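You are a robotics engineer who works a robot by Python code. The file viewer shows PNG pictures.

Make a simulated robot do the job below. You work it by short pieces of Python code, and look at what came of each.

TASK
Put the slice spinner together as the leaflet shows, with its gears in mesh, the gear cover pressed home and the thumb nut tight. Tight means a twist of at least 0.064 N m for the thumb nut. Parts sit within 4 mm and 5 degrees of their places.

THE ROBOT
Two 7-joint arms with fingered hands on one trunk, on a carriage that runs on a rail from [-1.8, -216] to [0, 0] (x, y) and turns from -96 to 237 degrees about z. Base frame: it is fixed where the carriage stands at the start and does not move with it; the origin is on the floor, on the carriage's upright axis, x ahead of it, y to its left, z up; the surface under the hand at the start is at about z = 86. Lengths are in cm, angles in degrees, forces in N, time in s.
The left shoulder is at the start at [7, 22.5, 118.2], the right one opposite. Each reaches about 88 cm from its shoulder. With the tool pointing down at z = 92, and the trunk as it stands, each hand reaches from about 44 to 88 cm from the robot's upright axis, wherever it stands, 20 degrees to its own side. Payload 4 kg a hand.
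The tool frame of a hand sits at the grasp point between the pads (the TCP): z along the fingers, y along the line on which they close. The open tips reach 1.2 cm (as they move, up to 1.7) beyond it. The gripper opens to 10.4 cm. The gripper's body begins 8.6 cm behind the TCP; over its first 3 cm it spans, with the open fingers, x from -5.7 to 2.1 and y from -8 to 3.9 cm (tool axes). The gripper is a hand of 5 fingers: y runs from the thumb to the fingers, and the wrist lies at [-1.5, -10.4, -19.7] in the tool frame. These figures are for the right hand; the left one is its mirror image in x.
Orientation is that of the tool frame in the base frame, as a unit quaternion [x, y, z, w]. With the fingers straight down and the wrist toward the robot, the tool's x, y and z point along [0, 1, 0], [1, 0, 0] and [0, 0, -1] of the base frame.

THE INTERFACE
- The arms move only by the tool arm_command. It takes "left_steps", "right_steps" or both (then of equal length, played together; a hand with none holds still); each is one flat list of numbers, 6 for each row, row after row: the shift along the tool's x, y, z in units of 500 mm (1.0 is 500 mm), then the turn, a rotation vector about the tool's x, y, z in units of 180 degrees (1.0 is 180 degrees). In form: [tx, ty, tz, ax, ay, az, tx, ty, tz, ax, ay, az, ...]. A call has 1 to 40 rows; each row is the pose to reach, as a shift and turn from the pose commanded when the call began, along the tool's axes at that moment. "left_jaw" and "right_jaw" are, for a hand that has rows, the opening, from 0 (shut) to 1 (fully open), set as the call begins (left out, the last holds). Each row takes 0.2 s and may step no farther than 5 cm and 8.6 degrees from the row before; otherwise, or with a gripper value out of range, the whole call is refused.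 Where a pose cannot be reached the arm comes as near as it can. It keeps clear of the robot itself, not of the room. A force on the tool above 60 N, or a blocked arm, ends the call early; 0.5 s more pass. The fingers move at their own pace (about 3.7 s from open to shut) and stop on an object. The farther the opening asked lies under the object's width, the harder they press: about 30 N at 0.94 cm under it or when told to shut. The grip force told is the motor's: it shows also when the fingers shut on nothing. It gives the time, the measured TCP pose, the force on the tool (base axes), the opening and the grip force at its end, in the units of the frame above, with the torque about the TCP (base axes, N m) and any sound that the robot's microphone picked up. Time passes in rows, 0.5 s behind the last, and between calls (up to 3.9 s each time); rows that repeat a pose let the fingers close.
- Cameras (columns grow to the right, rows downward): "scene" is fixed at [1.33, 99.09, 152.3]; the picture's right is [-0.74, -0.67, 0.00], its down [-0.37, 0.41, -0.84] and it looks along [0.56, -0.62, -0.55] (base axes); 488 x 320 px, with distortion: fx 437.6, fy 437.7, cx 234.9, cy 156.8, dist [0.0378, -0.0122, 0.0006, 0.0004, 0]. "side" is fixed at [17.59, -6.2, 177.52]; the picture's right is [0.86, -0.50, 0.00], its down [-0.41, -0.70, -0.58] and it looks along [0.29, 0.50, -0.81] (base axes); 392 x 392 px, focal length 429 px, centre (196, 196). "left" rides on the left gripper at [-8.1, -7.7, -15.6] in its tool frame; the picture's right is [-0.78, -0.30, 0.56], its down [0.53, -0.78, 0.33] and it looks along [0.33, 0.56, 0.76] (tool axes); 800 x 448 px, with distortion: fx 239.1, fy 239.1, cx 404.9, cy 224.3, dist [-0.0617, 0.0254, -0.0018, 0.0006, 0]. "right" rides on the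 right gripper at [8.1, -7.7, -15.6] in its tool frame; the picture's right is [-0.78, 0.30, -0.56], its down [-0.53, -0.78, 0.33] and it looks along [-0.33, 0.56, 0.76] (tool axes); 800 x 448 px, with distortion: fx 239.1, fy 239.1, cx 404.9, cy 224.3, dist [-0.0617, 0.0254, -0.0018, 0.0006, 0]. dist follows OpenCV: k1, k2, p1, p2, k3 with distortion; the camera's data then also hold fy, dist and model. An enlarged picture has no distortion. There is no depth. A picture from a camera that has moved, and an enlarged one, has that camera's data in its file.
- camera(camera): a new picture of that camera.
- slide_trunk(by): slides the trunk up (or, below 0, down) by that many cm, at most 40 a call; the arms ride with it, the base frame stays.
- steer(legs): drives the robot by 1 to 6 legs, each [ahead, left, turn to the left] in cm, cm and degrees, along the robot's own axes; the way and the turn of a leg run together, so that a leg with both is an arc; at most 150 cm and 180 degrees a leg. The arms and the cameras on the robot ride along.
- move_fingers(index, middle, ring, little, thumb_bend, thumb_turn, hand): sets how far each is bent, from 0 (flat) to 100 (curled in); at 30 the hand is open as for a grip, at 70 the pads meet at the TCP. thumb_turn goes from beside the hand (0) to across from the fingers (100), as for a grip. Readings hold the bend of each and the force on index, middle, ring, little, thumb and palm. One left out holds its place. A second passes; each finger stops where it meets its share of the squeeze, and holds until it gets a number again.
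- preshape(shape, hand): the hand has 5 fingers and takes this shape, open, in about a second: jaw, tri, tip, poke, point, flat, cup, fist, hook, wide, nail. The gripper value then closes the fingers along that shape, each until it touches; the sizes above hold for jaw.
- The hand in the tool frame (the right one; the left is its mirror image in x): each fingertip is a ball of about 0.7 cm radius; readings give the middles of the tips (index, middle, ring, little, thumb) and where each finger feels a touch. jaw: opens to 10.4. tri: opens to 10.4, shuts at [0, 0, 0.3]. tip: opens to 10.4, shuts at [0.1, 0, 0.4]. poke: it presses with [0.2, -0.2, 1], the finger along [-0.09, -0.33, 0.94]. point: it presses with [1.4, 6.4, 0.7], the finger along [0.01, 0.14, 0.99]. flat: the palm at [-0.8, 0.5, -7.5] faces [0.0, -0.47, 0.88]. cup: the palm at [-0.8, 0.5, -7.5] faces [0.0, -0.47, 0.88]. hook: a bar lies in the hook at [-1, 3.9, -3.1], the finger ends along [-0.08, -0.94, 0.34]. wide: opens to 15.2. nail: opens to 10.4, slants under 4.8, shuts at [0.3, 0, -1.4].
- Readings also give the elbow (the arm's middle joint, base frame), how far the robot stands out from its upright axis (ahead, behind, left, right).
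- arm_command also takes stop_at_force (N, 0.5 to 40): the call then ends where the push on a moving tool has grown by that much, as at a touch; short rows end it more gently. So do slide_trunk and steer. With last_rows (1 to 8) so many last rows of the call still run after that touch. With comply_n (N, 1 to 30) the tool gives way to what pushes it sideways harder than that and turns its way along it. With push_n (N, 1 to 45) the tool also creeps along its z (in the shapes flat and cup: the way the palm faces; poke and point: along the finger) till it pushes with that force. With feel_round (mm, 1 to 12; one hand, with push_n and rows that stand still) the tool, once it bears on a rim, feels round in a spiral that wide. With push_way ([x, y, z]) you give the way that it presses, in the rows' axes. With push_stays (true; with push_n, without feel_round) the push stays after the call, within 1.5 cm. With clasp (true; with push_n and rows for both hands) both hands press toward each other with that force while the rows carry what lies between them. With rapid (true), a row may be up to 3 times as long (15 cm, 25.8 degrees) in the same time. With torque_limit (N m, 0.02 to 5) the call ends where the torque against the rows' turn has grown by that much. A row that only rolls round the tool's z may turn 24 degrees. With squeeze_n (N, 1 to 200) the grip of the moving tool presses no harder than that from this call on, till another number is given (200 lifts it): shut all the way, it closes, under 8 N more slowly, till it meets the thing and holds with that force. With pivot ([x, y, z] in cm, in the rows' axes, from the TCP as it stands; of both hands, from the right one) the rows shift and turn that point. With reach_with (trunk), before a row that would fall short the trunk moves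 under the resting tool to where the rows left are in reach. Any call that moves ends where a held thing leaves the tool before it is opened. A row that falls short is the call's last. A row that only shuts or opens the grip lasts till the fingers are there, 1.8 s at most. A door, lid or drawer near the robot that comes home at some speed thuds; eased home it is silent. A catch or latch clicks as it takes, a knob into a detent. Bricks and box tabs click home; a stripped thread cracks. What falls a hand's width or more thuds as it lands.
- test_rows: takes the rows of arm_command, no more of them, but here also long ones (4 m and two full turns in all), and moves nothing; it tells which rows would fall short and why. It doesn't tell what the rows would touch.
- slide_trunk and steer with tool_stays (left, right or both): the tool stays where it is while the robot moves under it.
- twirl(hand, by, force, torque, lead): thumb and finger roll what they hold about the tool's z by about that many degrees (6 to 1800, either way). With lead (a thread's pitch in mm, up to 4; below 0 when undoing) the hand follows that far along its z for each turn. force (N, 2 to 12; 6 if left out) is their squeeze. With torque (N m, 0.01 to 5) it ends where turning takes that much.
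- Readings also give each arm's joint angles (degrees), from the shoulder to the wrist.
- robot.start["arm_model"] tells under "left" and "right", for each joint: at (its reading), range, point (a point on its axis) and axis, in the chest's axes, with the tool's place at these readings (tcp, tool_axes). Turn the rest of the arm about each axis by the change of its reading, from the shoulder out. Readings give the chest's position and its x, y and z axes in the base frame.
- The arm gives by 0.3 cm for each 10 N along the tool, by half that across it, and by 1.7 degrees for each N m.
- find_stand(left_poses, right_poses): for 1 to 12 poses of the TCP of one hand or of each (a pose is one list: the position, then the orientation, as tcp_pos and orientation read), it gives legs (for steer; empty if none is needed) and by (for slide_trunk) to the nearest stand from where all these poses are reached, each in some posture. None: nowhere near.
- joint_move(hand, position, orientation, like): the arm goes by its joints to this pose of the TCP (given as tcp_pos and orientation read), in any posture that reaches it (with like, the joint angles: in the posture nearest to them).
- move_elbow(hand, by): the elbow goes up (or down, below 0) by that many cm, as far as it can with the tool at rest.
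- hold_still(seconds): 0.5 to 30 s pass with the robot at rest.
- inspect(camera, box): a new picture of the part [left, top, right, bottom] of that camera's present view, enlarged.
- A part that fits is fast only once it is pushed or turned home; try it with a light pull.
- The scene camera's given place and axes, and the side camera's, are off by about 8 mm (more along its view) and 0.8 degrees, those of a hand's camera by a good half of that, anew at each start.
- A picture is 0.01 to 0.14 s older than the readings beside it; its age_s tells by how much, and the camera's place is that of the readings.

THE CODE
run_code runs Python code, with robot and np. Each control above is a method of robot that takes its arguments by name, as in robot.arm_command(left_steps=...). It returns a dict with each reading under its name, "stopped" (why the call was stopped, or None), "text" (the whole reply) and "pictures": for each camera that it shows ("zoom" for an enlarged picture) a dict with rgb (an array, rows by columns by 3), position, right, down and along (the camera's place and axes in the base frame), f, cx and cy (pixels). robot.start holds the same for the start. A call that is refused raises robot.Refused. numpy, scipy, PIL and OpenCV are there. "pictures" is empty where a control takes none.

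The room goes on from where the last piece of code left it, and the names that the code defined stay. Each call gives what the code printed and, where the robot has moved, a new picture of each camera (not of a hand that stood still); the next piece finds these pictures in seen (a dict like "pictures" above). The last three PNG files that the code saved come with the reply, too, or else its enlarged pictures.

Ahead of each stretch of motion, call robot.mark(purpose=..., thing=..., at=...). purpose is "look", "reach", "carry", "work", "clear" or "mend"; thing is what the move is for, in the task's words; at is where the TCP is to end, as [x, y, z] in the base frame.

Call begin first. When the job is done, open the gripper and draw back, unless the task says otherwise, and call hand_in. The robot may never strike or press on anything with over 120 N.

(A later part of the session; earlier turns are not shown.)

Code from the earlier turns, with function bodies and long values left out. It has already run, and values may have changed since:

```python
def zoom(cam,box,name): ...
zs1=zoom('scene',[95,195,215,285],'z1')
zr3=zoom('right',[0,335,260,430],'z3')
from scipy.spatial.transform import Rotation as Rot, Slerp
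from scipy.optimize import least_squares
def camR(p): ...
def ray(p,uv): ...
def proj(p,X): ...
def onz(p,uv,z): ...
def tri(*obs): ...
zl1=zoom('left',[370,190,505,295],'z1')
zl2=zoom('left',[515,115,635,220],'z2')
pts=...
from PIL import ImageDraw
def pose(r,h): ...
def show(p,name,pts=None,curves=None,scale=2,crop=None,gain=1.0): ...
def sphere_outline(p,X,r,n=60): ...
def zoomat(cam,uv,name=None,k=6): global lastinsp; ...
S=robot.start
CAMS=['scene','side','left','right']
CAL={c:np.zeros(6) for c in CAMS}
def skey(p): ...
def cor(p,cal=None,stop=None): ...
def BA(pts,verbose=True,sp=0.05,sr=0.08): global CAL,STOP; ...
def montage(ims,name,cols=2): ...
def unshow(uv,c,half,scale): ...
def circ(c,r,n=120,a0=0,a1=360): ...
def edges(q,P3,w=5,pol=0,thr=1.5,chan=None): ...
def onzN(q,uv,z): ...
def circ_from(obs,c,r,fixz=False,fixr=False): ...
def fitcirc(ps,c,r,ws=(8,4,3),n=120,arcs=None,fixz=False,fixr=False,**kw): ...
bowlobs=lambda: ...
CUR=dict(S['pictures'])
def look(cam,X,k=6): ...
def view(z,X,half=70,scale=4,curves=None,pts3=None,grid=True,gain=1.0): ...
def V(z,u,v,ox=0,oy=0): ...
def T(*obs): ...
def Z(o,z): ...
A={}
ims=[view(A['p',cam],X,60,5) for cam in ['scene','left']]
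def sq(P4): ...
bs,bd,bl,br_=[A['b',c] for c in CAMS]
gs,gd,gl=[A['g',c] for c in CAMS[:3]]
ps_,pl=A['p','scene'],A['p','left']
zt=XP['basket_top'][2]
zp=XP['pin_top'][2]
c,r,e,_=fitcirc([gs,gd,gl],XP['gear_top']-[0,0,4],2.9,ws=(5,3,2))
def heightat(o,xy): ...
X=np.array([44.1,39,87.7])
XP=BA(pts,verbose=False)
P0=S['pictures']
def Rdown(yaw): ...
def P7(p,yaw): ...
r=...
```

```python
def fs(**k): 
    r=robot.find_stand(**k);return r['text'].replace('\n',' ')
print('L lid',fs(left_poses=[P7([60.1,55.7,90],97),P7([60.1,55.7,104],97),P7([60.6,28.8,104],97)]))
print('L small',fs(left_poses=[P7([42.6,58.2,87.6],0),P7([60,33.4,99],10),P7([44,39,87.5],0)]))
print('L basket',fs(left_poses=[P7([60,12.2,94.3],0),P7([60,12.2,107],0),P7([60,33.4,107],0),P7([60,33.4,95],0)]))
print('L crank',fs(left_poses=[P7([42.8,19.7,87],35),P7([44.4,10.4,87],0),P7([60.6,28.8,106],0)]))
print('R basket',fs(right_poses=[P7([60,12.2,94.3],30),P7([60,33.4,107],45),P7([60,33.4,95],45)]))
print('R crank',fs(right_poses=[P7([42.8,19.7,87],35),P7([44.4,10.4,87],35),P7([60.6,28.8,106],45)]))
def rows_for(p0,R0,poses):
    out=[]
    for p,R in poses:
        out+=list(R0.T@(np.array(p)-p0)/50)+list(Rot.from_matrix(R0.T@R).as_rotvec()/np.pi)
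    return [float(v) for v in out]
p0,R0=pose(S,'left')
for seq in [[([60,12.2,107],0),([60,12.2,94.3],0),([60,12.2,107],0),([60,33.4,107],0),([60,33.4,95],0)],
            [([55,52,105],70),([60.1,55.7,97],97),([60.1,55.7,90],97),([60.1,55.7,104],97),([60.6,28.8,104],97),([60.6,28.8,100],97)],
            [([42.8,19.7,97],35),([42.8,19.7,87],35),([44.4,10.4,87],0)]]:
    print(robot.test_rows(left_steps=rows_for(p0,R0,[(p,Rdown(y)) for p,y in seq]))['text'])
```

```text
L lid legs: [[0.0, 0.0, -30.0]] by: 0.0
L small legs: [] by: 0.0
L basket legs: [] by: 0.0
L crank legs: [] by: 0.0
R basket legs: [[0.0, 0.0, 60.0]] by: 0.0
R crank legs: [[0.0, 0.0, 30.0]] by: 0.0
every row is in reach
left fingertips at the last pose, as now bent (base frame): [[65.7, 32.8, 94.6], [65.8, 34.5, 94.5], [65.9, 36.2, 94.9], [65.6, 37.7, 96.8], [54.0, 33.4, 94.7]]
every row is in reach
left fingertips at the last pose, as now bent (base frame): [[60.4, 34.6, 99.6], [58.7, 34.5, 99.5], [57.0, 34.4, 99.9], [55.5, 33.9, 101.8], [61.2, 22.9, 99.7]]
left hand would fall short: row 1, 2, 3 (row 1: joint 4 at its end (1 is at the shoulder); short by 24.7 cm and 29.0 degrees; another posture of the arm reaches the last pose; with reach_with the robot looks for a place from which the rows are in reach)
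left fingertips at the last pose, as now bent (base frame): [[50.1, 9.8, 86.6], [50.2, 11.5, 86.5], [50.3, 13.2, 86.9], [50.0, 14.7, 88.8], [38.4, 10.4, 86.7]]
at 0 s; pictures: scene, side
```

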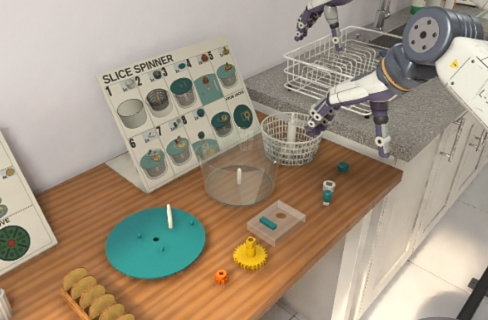

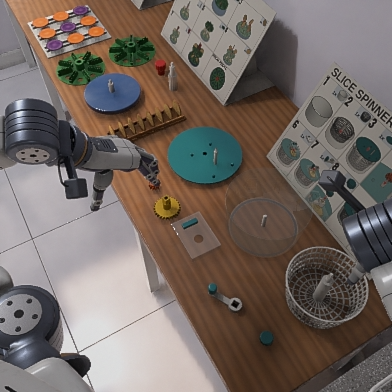

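```python
LAST=S
CMD={'left':(np.array([29.8,39.47,114.52]),Rdown(0)),'right':(np.array([58.7,5.81,115.87]),Rdown(0))}
def yawof(R): return np.degrees(np.arctan2(R[1,1],R[0,1]))
def path(start,wps,step=3.5,astep=7.0,rnd=3.0,n=None,ease=True):
    P=[np.array(start[0],float)]+[np.array(w[0],float) for w in wps]
    Rs=[start[1]]+[Rdown(w[1]) if np.isscalar(w[1]) else w[1] for w in wps]
    RR=Rot.from_matrix(np.array(Rs))
    L=[max(np.linalg.norm(P[i+1]-P[i])/step,np.degrees((RR[i].inv()*RR[i+1]).magnitude())/astep,1e-3) for i in range(len(wps))]
    s=np.r_[0,np.cumsum(L)];P=np.array(P);sl=Slerp(s,RR)
    lin=lambda u:np.array([np.interp(u,s,P[:,k]) for k in range(3)])
    N=n or int(np.ceil(s[-1]+(2 if ease else 0)))
    v=np.ones(N)
    if ease and N>=4: v[0]=v[-1]=0.33;v[1]=v[-2]=0.67
    U=np.minimum(np.cumsum(v)/v.sum()*s[-1],s[-1]);out=[]
    for u in U:
        w=min(rnd/step,u,s[-1]-u);us=np.clip(u+np.linspace(-w,w,9),0,s[-1])
        out.append((lin(us).mean(1),sl(us).mean().as_matrix()))
    return out
def rep(r,h='left'):
    global LAST
    LAST=r
    for k,v in r['pictures'].items(): v['cam']=k;CUR[k]=v
    p,R=pose(r,h)
    print('t',r['time_s'],'stopped:',r['stopped'],'| tcp',p,'yaw %.1f'%yawof(R),'z-axis',np.round(R[:,2]*57.3,1)[:2],'| F',r[h+'_ft_force'],'M',r[h+'_moment'],'| gap',r[h+'_finger_gap'],'grip',r[h+'_grip_force'],r[h+'_finger forces'])
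    extra=[l for l in r['text'].split('\n') if l.split(':')[0] not in S]
    if extra: print('   ',extra)
    return r
def play(poses,jaw=None,h='left',**kw):
    a={h+'_steps':rows_for(*CMD[h],poses)}
    if jaw is not None: a[h+'_jaw']=float(jaw)
    r=robot.arm_command(**a,**kw)
    CMD[h]=(np.array(poses[-1][0],float),poses[-1][1])
    return rep(r,h)
def go(wps,jaw=None,h='left',step=3.5,astep=7.0,rnd=3.0,ease=True,hold=0,**kw):
    ps=path(CMD[h],wps,step,astep,rnd,ease=ease);ps+=[ps[-1]]*hold
    return play(ps,jaw,h,**kw)
def test(wps,h='left',**k):
    print(robot.test_rows(**{h+'_steps':rows_for(*CMD[h],path(CMD[h],wps,**k))})['text'].split('\n')[0])
def mark(p,t,at): robot.mark(purpose=p,thing=t,at=[round(float(v),2) for v in at])
wl=[([55,18,107],-10),([60.0,12.2,101.5],-10)];wr=[([48,-20,117],0)]
test(wl);test(wr,'right')
mark('reach','basket',[60,12.2,94.4])
r=rep(robot.preshape(shape='tri',hand='left'));print(r['left_fingertips'],r['left_bend'])
pl_=path(CMD['left'],wl);pr_=path(CMD['right'],wr,step=4);pr_+=[pr_[-1]]*(len(pl_)-len(pr_))
print(len(pl_),robot.test_rows(left_steps=rows_for(*CMD['left'],pl_),right_steps=rows_for(*CMD['right'],pr_))['text'])
```

```text
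every row is in reach
every row is in reach
t 0.9 stopped: None | tcp [ 29.82  39.48 114.59] yaw 0.0 z-axis [0. 0.] | F [-0.4, 0.1, -0.4] M [0.02, -0.02, 0.03] | gap 10.19 grip 0.1 [0.1, 0.0, 0.0, 0.0, 0.0, 0.1]
[[-0.92, 5.78, 0.34], [0.91, 5.94, 0.46], [2.42, -0.81, -5.01], [3.63, -0.88, -5.6], [-0.03, -5.9, 0.2]] [31.0, 30.0, 92.0, 92.0, 30.0, 97.0]
15 every row is in reach
left fingertips at the last pose, as now bent (base frame): [[65.5, 10.3, 101.2], [65.9, 12.0, 101.1], [59.5, 14.8, 106.5], [59.7, 16.0, 107.1], [54.1, 13.2, 101.3]]
right fingertips at the last pose, as now bent (base frame): [[53.8, -19.4, 116.7], [53.9, -21.1, 116.6], [53.9, -22.8, 117.0], [53.7, -24.3, 118.9], [42.1, -20.0, 116.9]]
at 1 s; pictures: scene, side
```

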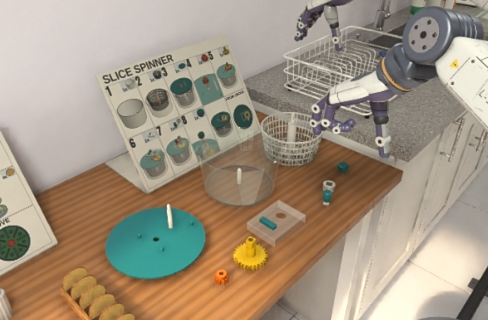

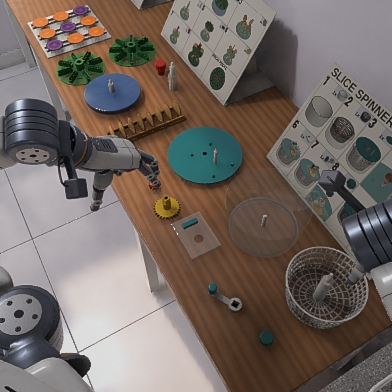

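```python
r=robot.arm_command(left_steps=rows_for(*CMD['left'],pl_),right_steps=rows_for(*CMD['right'],pr_),left_jaw=0.45)
CMD['left']=pl_[-1];CMD['right']=pr_[-1]
rep(r);rep(r,'right');print(r['left_fingertips'],r['left_joint angles'],r['left_elbow'],r['chest position'])
B={}
names=['basket_top','bowlpin_top','crank_hub','nut_top','post_top','gear_top']
for k in names: print(k,proj(cor(CUR['left']),XP[k]),proj(cor(CUR['right']),XP[k]))
```

```text
t 4.3 stopped: None | tcp [ 59.8   12.19 101.33] yaw -10.0 z-axis [-0.3  0. ] | F [0.0, 0.2, -0.2] M [0.02, -0.02, 0.0] | gap 4.64 grip 0.1 [0.0, 0.0, 0.1, 0.0, 0.0, 0.1]
    ["left joints allow a turn about the tool's z of: [180.0, -150.0]", "right joints allow a turn about the tool's z of: [310.0, -40.0]"]
t 4.3 stopped: None | tcp [ 48.15 -19.87 117.13] yaw 0.0 z-axis [-0.1  0.1] | F [-0.1, -0.6, -0.2] M [-0.02, -0.02, -0.03] | gap 10.38 grip 0.1 [0.0, 0.0, 0.1, 0.0, 0.0, 0.1]
    ["left joints allow a turn about the tool's z of: [180.0, -150.0]", "right joints allow a turn about the tool's z of: [310.0, -40.0]"]
[[-0.89, 3.14, 0.42], [0.94, 3.1, 0.33], [2.5, -0.62, -5.45], [3.64, -0.84, -6.36], [-0.09, -3.22, 0.3]] [69.5, 35.1, -57.6, 104.6, 49.6, -88.7, 46.6] [34.39, 40.72, 108.84] [0.02, -0.02, 118.13]
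basket_top [[529.99  49.19]] [[295.17 260.  ]]
bowlpin_top [[443.93 151.34]] [[133.34 187.52]]
crank_hub [[559.14 173.74]] [[136.12 372.58]]
nut_top [[608.   130.93]] [[229.55 380.86]]
post_top [[361.99 205.72]] [[-718.5  -170.06]]
gear_top [[409.79 260.86]] [[-4602.73   235.44]]
at 4 s; pictures: scene, right, left, side
```

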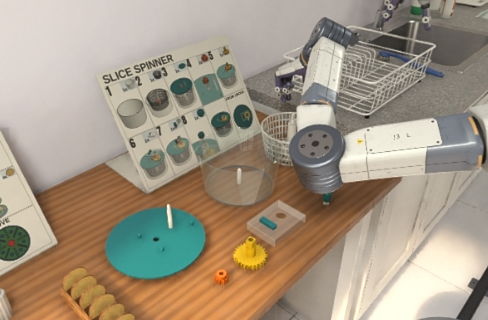

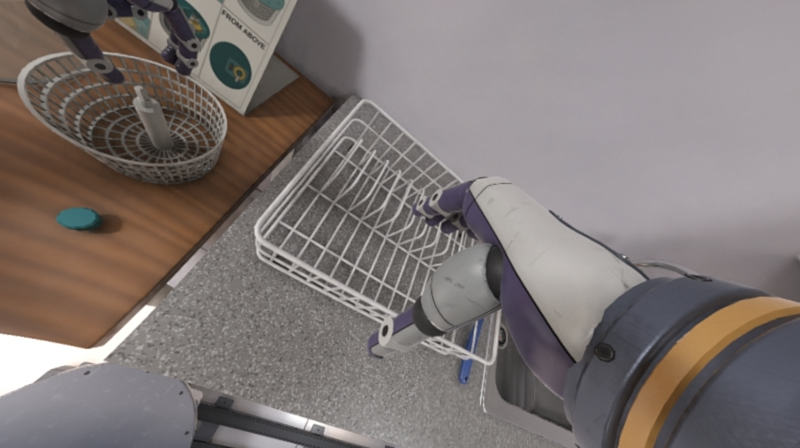

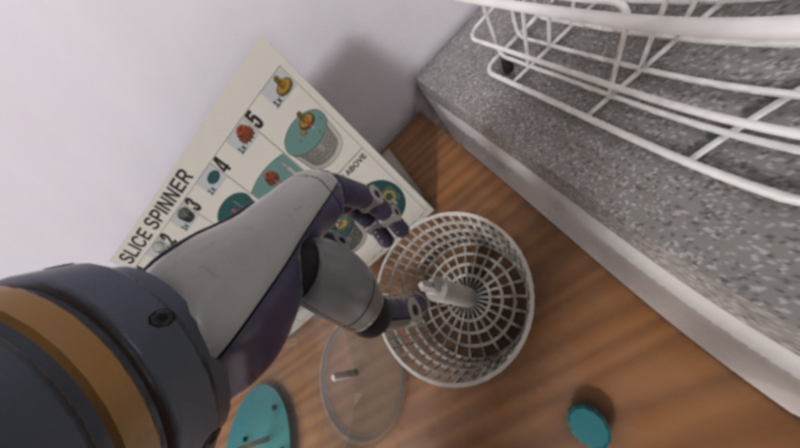

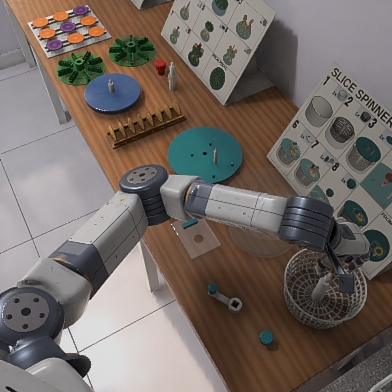

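```python
def upd():
    for k,v in seen.items():
        if k in CAMS: v['cam']=k;CUR[k]=v
def fresh(*cams):
    for c in cams:
        v=robot.camera(camera=c)['pictures'][c];v['cam']=c;CUR[c]=v
upd()
print('rack corners',T((P0['right'],(427,240)),(CUR['right'],(365,100)),(P0['scene'],(285,56))),T((P0['right'],(378,392)),(CUR['right'],(256,229))))
sel=[('basket_top','left'),('bowlpin_top','left'),('nut_top','left'),('post_top','left'),('basket_top','right'),('nut_top','right')]
for k,c in sel: B[k,c]=look(c,XP[k])
montage([view(B[k,c],XP[k],150 if k=='nut_top' else 50,2 if k=='nut_top' else 6,pts3=[XP[k]]) for k,c in sel],'m1',3)
```

```text
rack corners (array([ 75.8 ,  -6.44, 103.73]), [4.14, 2.84, 1.7]) (array([50.24, -6.88, 97.72]), [0.79, 0.79])
at 5 s; pictures: m1.png
```

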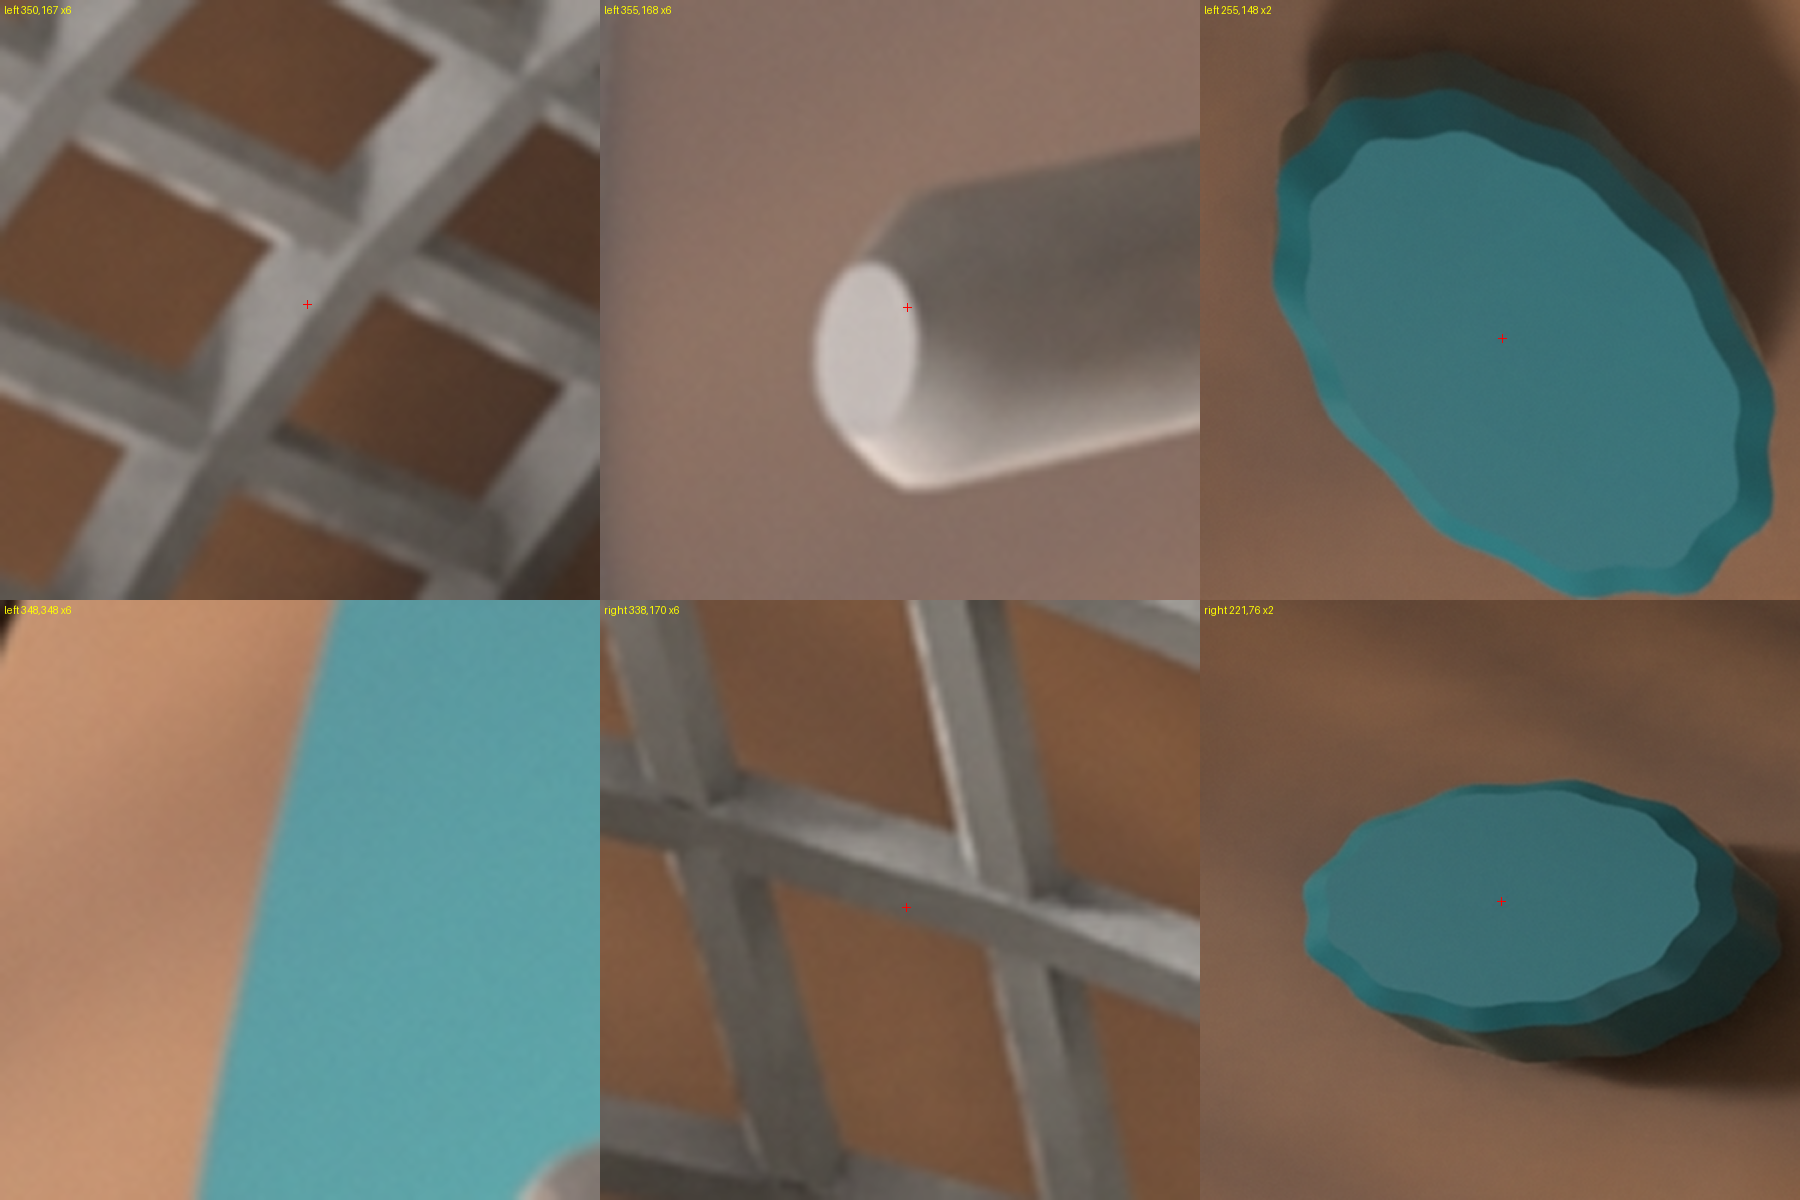

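```python
print(XP['basket_top'],proj(cor(CUR['left']),XP['basket_top']),proj(cor(CUR['right']),XP['basket_top']))
print({a:b for a,b in B['basket_top','left'].items() if a!='rgb'})
fresh('left','right','side')
montage([show(CUR['left'],None,scale=1),show(B['basket_top','left'],None,scale=1),show(CUR['right'],None,scale=1),show(B['basket_top','right'],None,scale=1),show(CUR['side'],None,scale=1)],'m1')
```

```text
[60.07 12.19 98.22] [[422.64 272.84]] [[155.86  90.3 ]]
{'position': array([ 50.8 ,   5.45, 117.04]), 'right': array([-0.43, -0.71, -0.56]), 'down': array([-0.67,  0.66, -0.33]), 'along': array([ 0.6 ,  0.23, -0.76]), 'f': 1418.0, 'cx': 293.6, 'cy': -68.9, 'age_s': 0.046, 'cam': 'left', 'view': (350, 167, 6)}
at 5 s; pictures: m1.png
```

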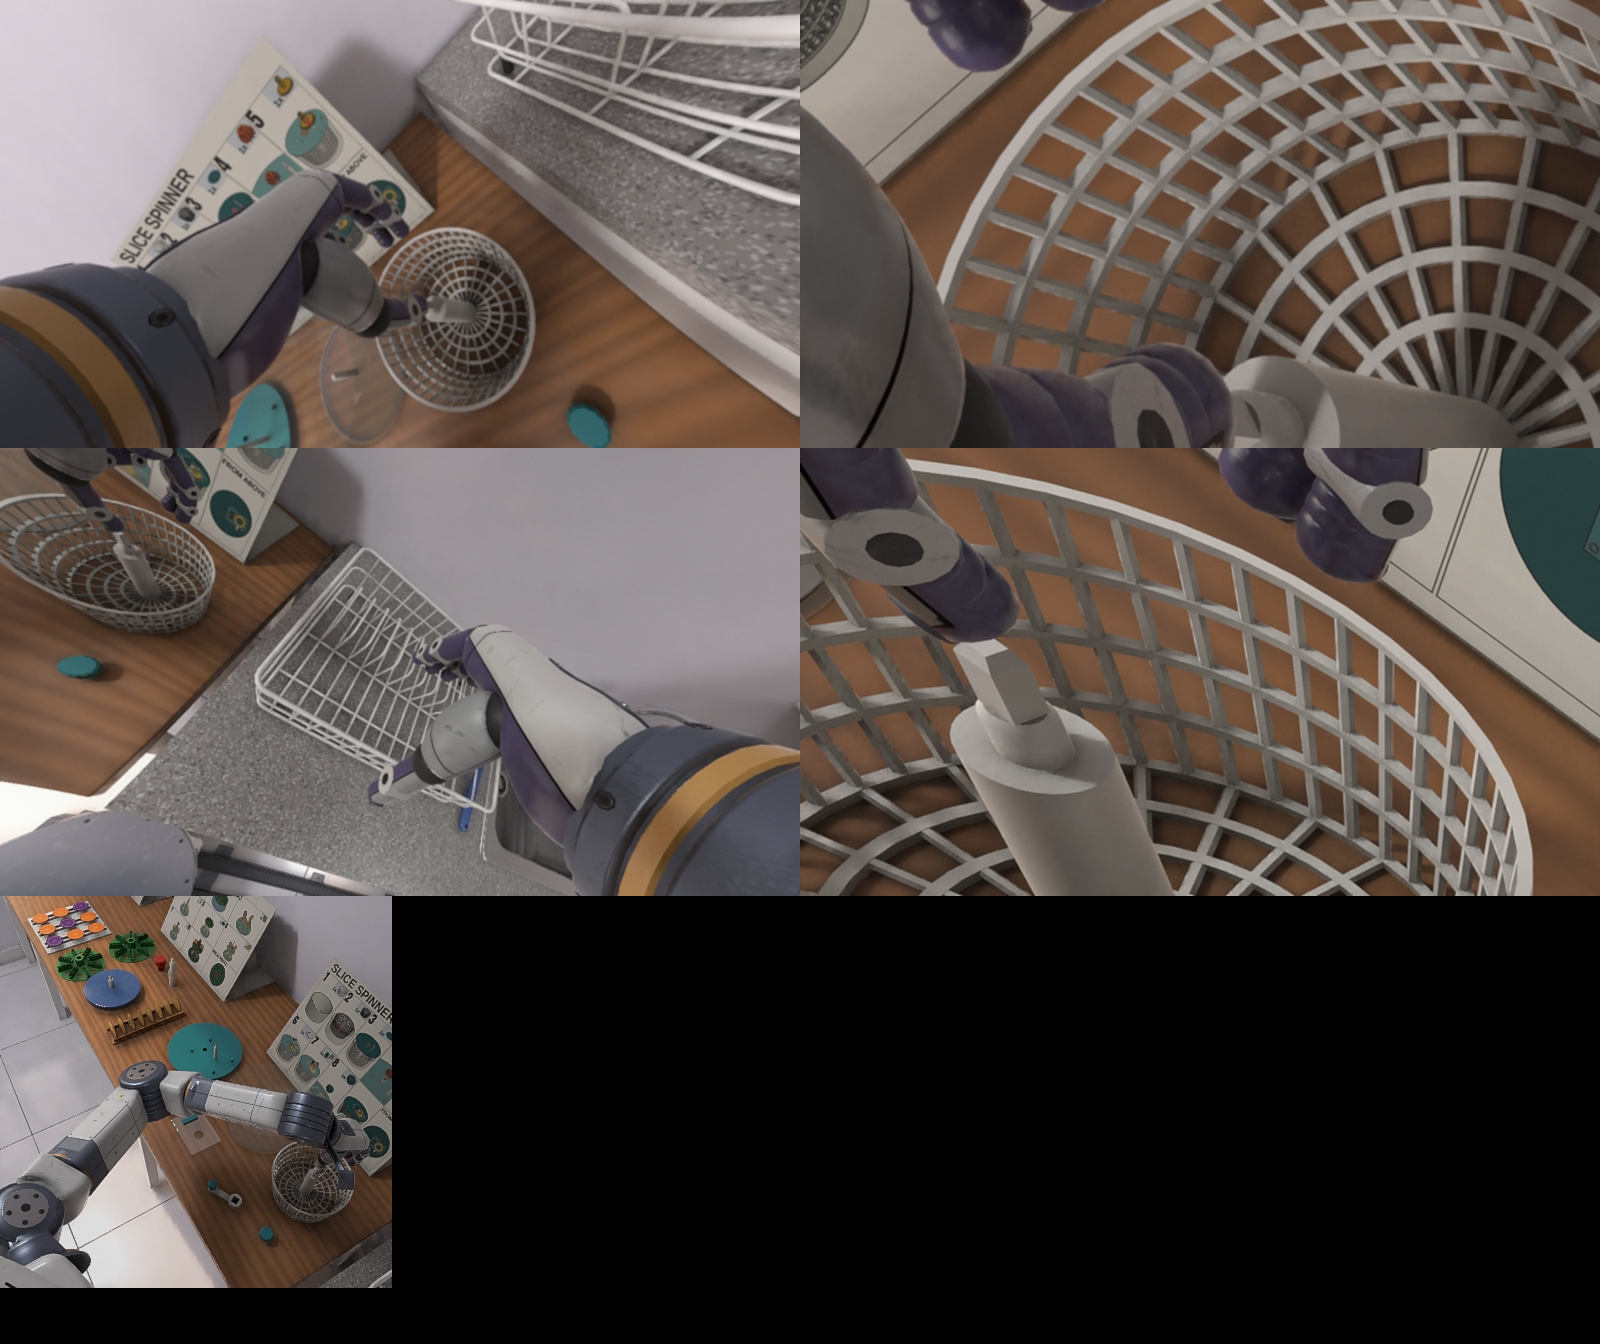

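```python
print(r['text'])
fresh('left','right','side','scene')
q1=zoomat('left',(455,318),k=2.2);q2=zoomat('side',(313,285),k=4);q3=zoomat('right',(110,115),k=3)
q4=look('scene',XP['bowlpin_top'])
montage([show(q1,None,scale=1),show(q2,None,scale=1),show(q3,None,scale=1),view(q4,XP['bowlpin_top'],50,4,pts3=[XP['bowlpin_top']])],'m1')
```

```text
time_s: 4.3
left_tcp_pos: [59.8, 12.19, 101.33]
left_orientation: [0.766, 0.643, -0.002, -0.002]
left_ft_force: [0.0, 0.2, -0.2]
left_moment: [0.02, -0.02, 0.0]
left_finger_gap: 4.64
left_grip_force: 0.1
left_shape: tri
left_bend: [52.0, 52.0, 95.0, 96.0, 53.0, 100.0]
left_finger forces: [0.0, 0.0, 0.1, 0.0, 0.0, 0.1]
left_fingertips: [[-0.89, 3.14, 0.42], [0.94, 3.1, 0.33], [2.5, -0.62, -5.45], [3.64, -0.84, -6.36], [-0.09, -3.22, 0.3]]
left_joint angles: [69.5, 35.1, -57.6, 104.6, 49.6, -88.7, 46.6]
left_elbow: [34.39, 40.72, 108.84]
right_tcp_pos: [48.15, -19.87, 117.13]
right_orientation: [0.707, 0.707, 0.0, -0.001]
right_ft_force: [-0.1, -0.6, -0.2]
right_moment: [-0.02, -0.02, -0.03]
right_finger_gap: 10.38
right_grip_force: 0.1
right_shape: jaw
right_bend: [30.0, 30.0, 30.0, 30.0, 30.0, 97.0]
right_finger forces: [0.0, 0.0, 0.1, 0.0, 0.0, 0.1]
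right_fingertips: [[0.56, 5.78, 0.26], [-1.03, 5.88, 0.4], [-2.84, 5.94, -0.01], [-4.29, 5.63, -1.92], [0.01, -5.82, 0.16]]
right_joint angles: [110.0, 55.2, -76.4, 121.2, -98.4, 94.6, -115.5]
right_elbow: [26.52, -49.51, 125.52]
left joints allow a turn about the tool's z of: [180.0, -150.0]
right joints allow a turn about the tool's z of: [310.0, -40.0]
trunk travel left (down, up): [-67.7, 26.3]
robot x, y, heading: [0.16, 0.3, 0.2]
stands out: [66.6, 22.8, 48.4, 238.1]
chest position: [0.02, -0.02, 118.13]
chest axes: [[1.0, 0.0, -0.0002], [0.0, 1.0, 0.0002], [0.0002, -0.0002, 1.0]]
at 5 s; pictures: m1.png
```

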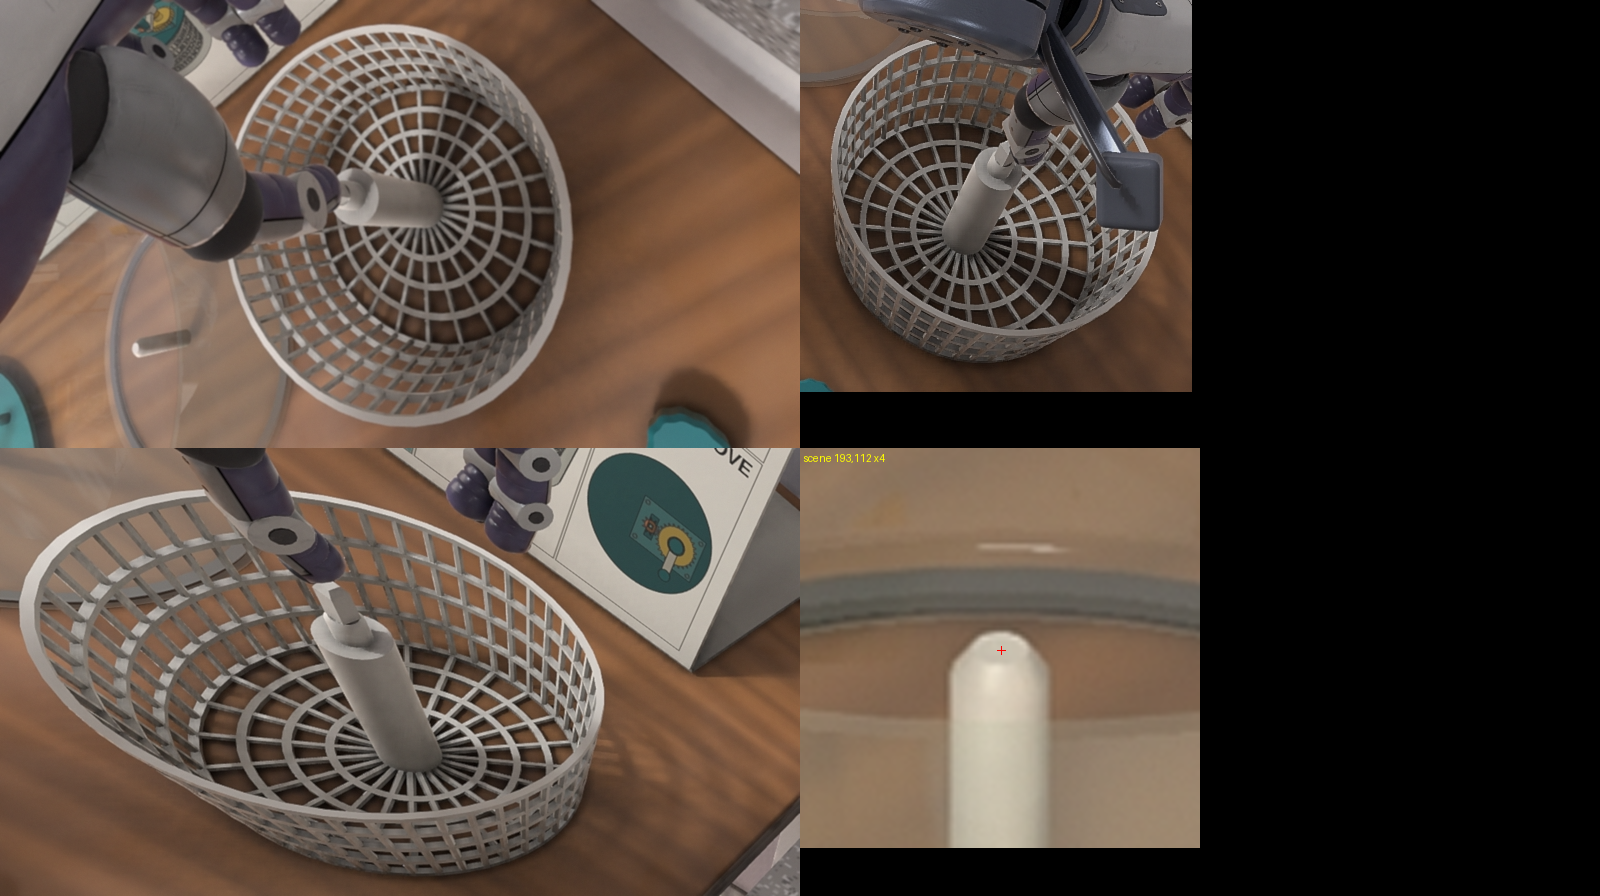

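```python
pts['bowlpin_top'].append(V(B['bowlpin_top','left'],867,348,600))
pts['nut_top']+= [V(B['nut_top','left'],1517,345,1200),V(B['nut_top','right'],1516,896,1200,600)]
XP=BA(pts,verbose=False)
print(CAL['left'][:3],np.degrees(CAL['left'][3:]),XP['bowlpin_top'],XP['basket_top'])
top=T((B['basket_top','right'],(182,199.5)),(q2,(203,144)));print('top',top)
def basis(n):
    n=np.array(n,float);n/=np.linalg.norm(n);a=np.cross([0,1,0],n);a/=np.linalg.norm(a);return np.array([a,np.cross(n,a),n]).T
def circ3(c,nrm,r,n=120,a0=0,a1=360): return circ([0,0,0],r,n,a0,a1)@basis(nrm).T+c
def onplane(q,uv,c,nrm):
    uv=np.array(uv,float).reshape(-1,2)
    d=np.c_[(uv[:,0]-q['cx'])/q['f'],(uv[:,1]-q['cy'])/q['f'],np.ones(len(uv))]@camR(q).T
    o=np.array(q['position']);return o+d*(((c-o)@nrm)/(d@nrm))[:,None]
def circ3_from(obs,c,nrm,r,fixr=True):
    def res(x):
        n=np.array([x[3],x[4],1]);n/=np.linalg.norm(n);rr=r if fixr else x[5]
        return np.concatenate([np.linalg.norm(onplane(q,e,x[:3],n)-x[:3],axis=1)-rr for q,e in obs if len(e)]+[[1e-3*(x[5]-r)]])
    s=least_squares(res,[*c,nrm[0]/nrm[2],nrm[1]/nrm[2],r],loss='cauchy',f_scale=0.05)
    n=np.array([s.x[3],s.x[4],1]);return s.x[:3],n/np.linalg.norm(n),s.x[5],float(np.median(np.abs(s.fun)))
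def fitcirc3(ps,c,nrm,r,ws=(6,3,2),fixr=True,n=180,**kw):
    qs=[cor(p) for p in ps]
    for w in ws:
        obs=[(q,edges(q,circ3(c,nrm,r,n),w,**kw)) for q in qs]
        c,nrm,r,e=circ3_from(obs,c,nrm,r,fixr)
    return c,nrm,r,e
c,n_,r_,e=circ3_from([(cor(q1),[(385,24),(573,230),(400,427),(245,320),(280,75)]),(cor(q2),[(32,165),(190,335),(358,230),(105,47)]),(cor(q3),[(20,155),(220,42),(604,245),(380,372)])],top[0]-[0,0,3.9],[0,0,1],8.44,False)
print(c,n_*57.3,r_,e)
c,n_,r_,e=fitcirc3([q1,q2,q3],c,n_,r_,ws=(2,2),fixr=False);print(c,n_*57.3,r_,e)
montage([show(cor(p),None,curves=[proj(cor(p),circ3(c,n_,r_,300))],scale=1) for p in [q1,q2,q3]],'m1')
```

```text
[0.11 0.2  0.15] [ 0.2  -0.04  0.29] [60.14 33.31 91.55] [60.08 12.15 98.34]
top (array([57.82, 14.34, 97.96]), [0.12, 0.12])
[57.84 13.97 94.46] [ 1.15 -1.   57.28] 8.448329606112482 0.013566356417896941
[57.83 14.03 94.52] [-0.24 -0.24 57.3 ] 8.439062580784737 0.016349834883332193
at 5 s; pictures: m1.png
```

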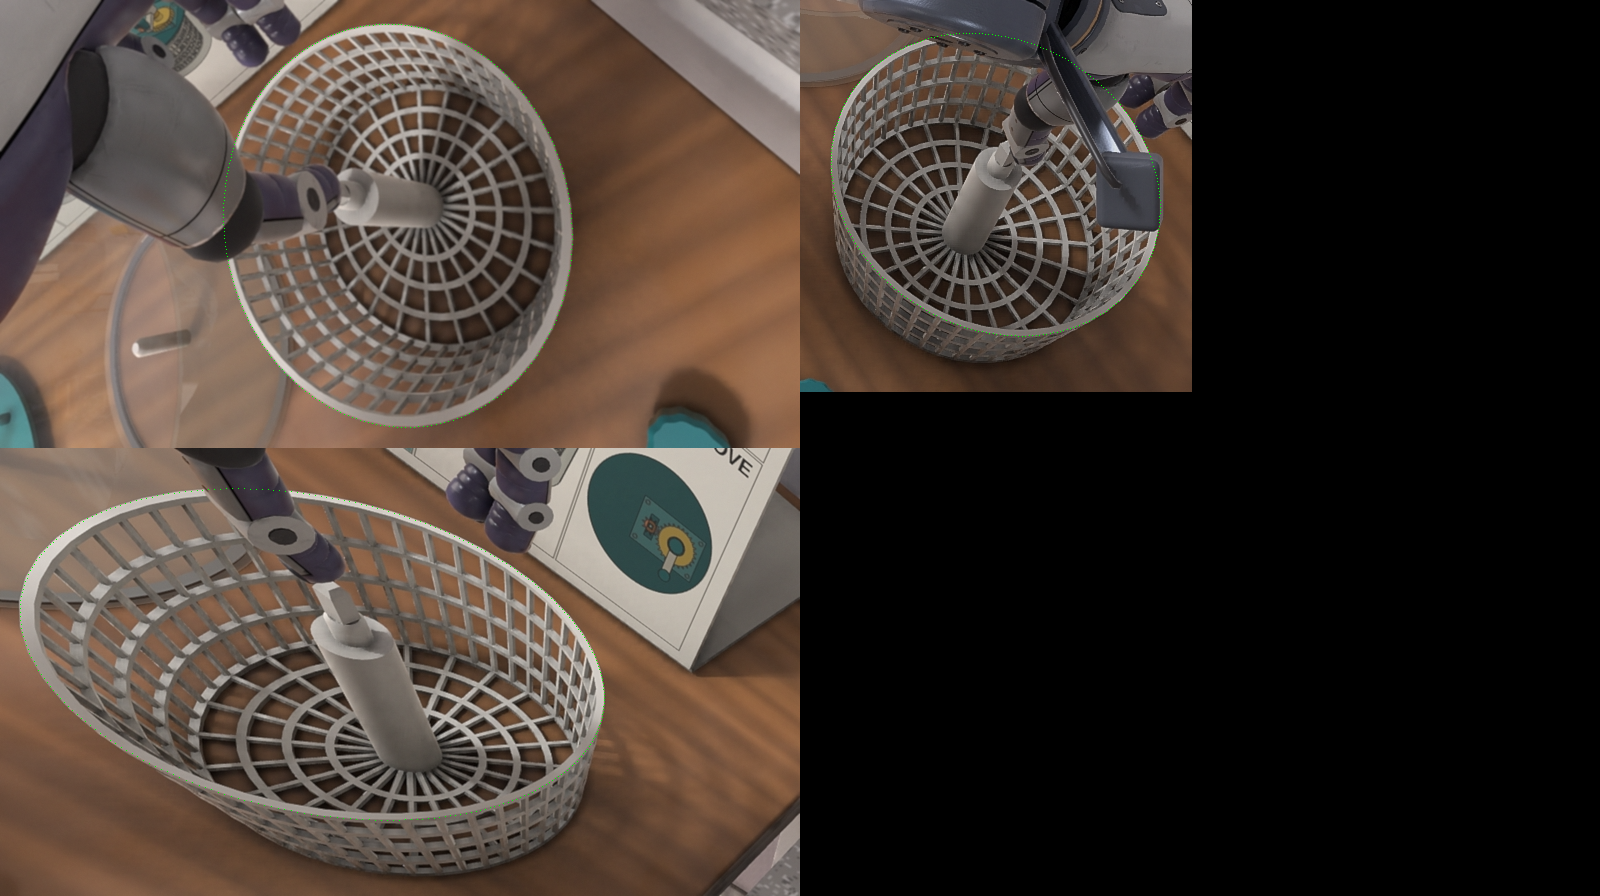

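```python
def tipsW(r=None,h='left'):
    r=r or LAST;t,R=pose(r,h);return np.array(r[h+'_fingertips'])@R.T+t
def tipview(cam,X,half,scale,idx=(0,1,4),k=6,gain=1.5):
    z=look(cam,X,k);q=cor(z);tp=tipsW()[list(idx)];cs=[]
    for Xi in tp:
        d=Xi-q['position'];cs.append(circ3(Xi,d,0.7,200))
    return z,view(z,X,half,scale,curves=cs,pts3=tp,gain=gain)
tp=tipsW()
o=[tipview('left',tp[:2].mean(0),150,2),tipview('left',tp[4],150,2),tipview('right',tp[:2].mean(0),100,3),tipview('right',tp[4],100,3),tipview('side',tp[:2].mean(0),75,4),tipview('scene',tp[:2].mean(0),75,4)]
montage([a[1] for a in o],'m1',3)
```

```text
at 5 s; pictures: m1.png
```

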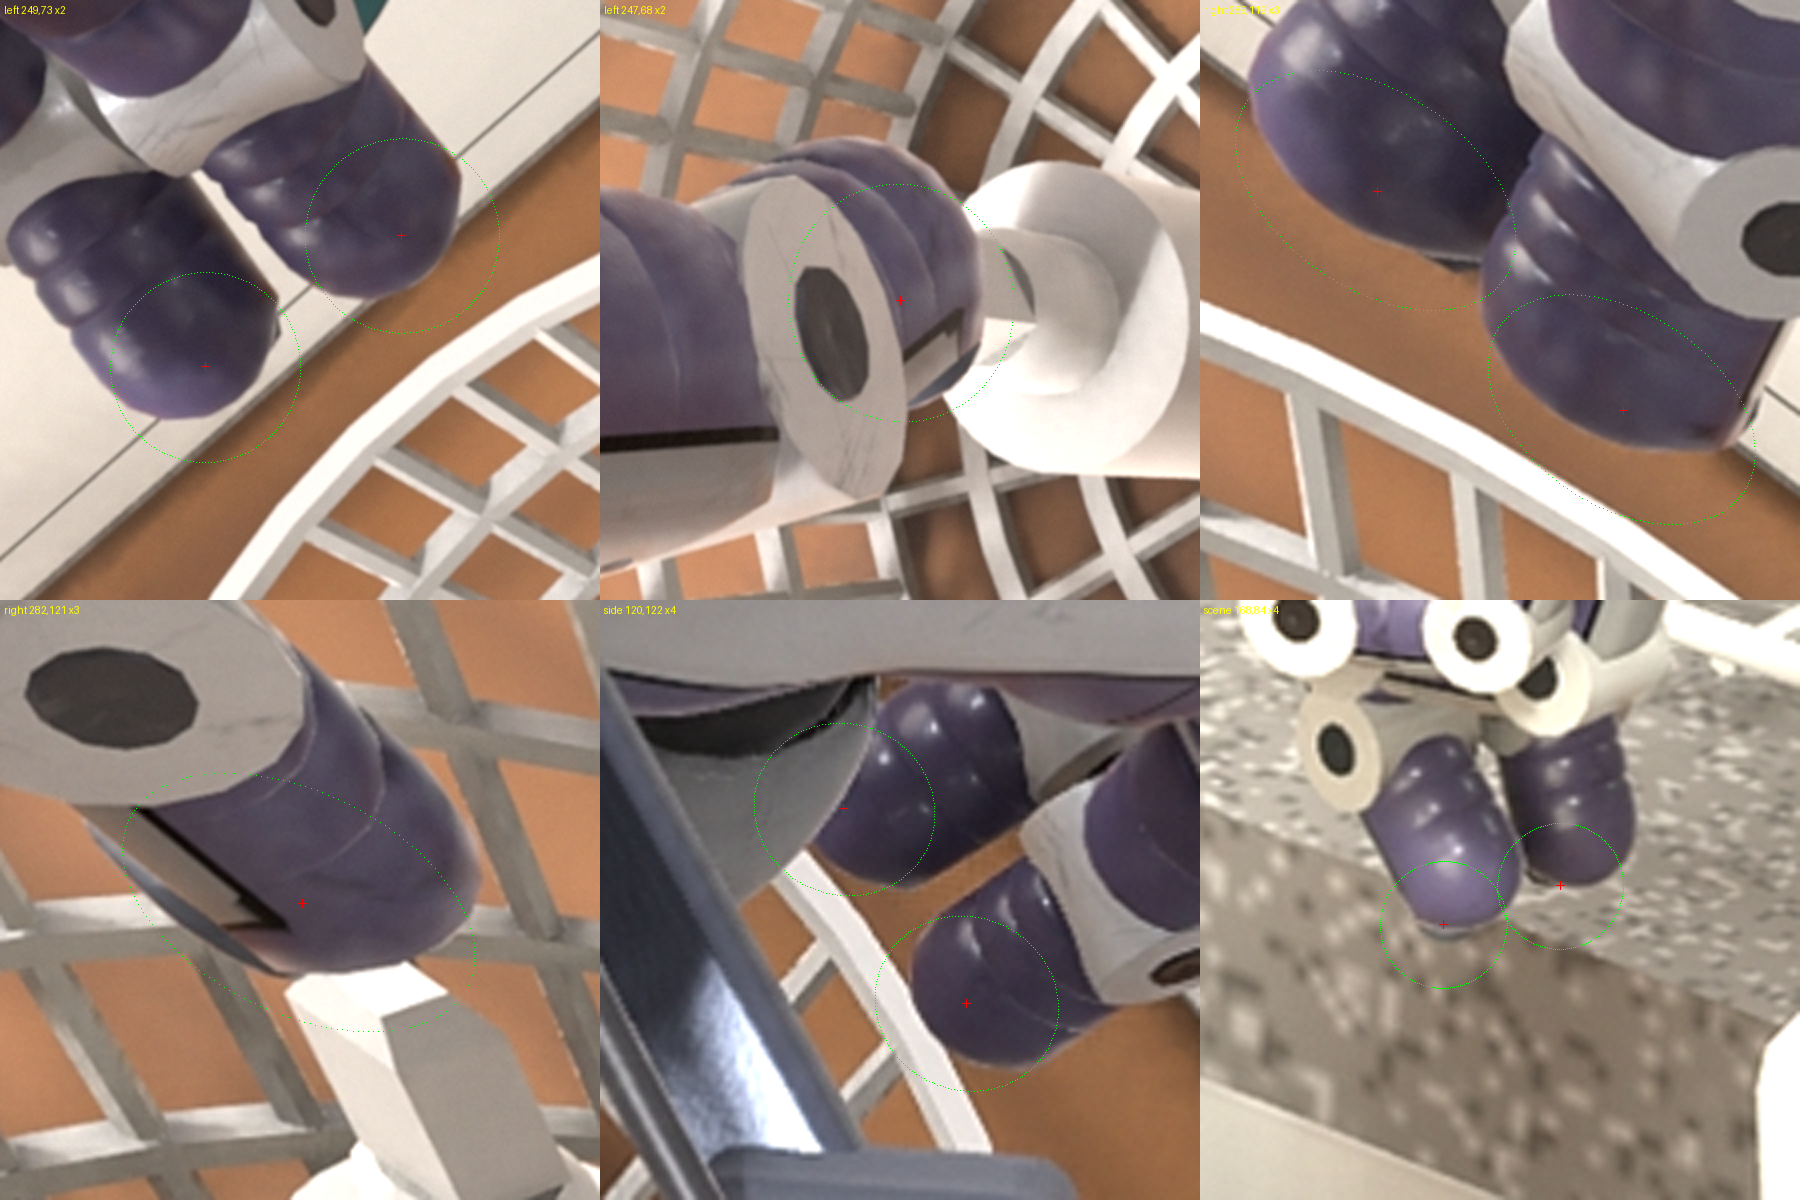

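```python
NOM={}
for h in ['left','right']:
    t,R=pose(S,h);P=S['pictures'][h];NOM[h]=(R.T@(P['position']-t),R.T@camR(P));print(NOM[h][0])
def toolof(p):
    t,Rc=NOM[p['cam']];R=Rot.from_matrix(camR(p)@Rc.T).as_matrix();return np.array(p['position'])-R@t,R
print(toolof(CUR['left']),toolof(seen['left'])[0],toolof(CUR['right'])[0])
print(NOM['left'][1].T)
```

```text
[ -8.32  -7.76 -15.47]
[  8.15  -7.67 -15.51]
Traceback (most recent call last):
  File "code25", line 6, in <module>
    print(toolof(CUR['left']),toolof(seen['left'])[0],toolof(CUR['right'])[0])
                              ~~~~~~^^^^^^^^^^^^^^
  File "code25", line 5, in toolof
    t,Rc=NOM[p['cam']];R=Rot.from_matrix(camR(p)@Rc.T).as_matrix();return np.array(p['position'])-R@t,R
             ~^^^^^^^
KeyError: 'cam'
at 5 s; pictures: none, as the robot has not moved
```

```python
NOM['left']=(np.array([-8.1,-7.7,-15.6]),NOM['left'][1]);NOM['right']=(np.array([8.1,-7.7,-15.6]),NOM['right'][1])
for p in [S['pictures']['left'],zl1,A['w','left'],B['basket_top','left'],CUR['left'],dict(seen['left'],cam='left'),o[0][0],S['pictures']['right'],CUR['right']]:
    t,R=toolof(p);print(p['cam'],t,'yaw %.2f'%yawof(R),R[:2,2]*57.3)
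print(np.round(NOM['left'][1].T*1000),np.round(NOM['right'][1].T*1000))
def FK(r,h='left'):
    m=S['arm_model'][h];q=np.array(r[h+'_joint angles'])-m['at'];R=np.eye(3);t=np.zeros(3)
    for a,p,ax in zip(q,m['point'],m['axis']):
        Rj=Rot.from_rotvec(np.radians(a)*np.array(ax)/np.linalg.norm(ax)).as_matrix();t=t+R@(np.array(p)-Rj@p);R=R@Rj
    return R@m['tcp']+t+[0.03,-0.02,118.15],R@np.array(m['tool_axes']).T
print(FK(LAST),FK(LAST,'right')[0],FK(S)[0],FK(S,'right')[0])
```

```text
left [ 29.76  39.27 114.46] yaw -0.00 [0. 0.]
left [ 29.76  39.27 114.46] yaw -0.00 [0. 0.]
left [ 29.76  39.27 114.46] yaw -0.00 [0. 0.]
left [ 59.76  12.09 101.42] yaw -9.98 [-0.12 -0.02]
left [ 59.76  12.09 101.42] yaw -9.98 [-0.12 -0.02]
left [ 59.79  12.04 101.4 ] yaw -10.01 [-0.2   0.02]
left [ 59.76  12.09 101.42] yaw -9.98 [-0.12 -0.02]
right [ 58.72   5.85 115.79] yaw -0.00 [0.08 0.08]
right [ 48.   -19.86 117.04] yaw -0.09 [0.18 0.06]
[[-776. -296.  557.]
 [ 535. -777.  333.]
 [ 334.  556.  761.]] [[-775.  299. -556.]
 [-536. -778.  329.]
 [-334.  553.  763.]]
(array([ 59.84,  12.1 , 101.52]), array([[ 0.17,  0.98, -0.  ],
       [ 0.98, -0.17,  0.  ],
       [-0.  , -0.  , -1.  ]])) [ 48.06 -19.87 117.15] [ 29.73  39.47 114.52] [ 58.78   5.76 115.93]
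at 5 s; pictures: none, as the robot has not moved
```

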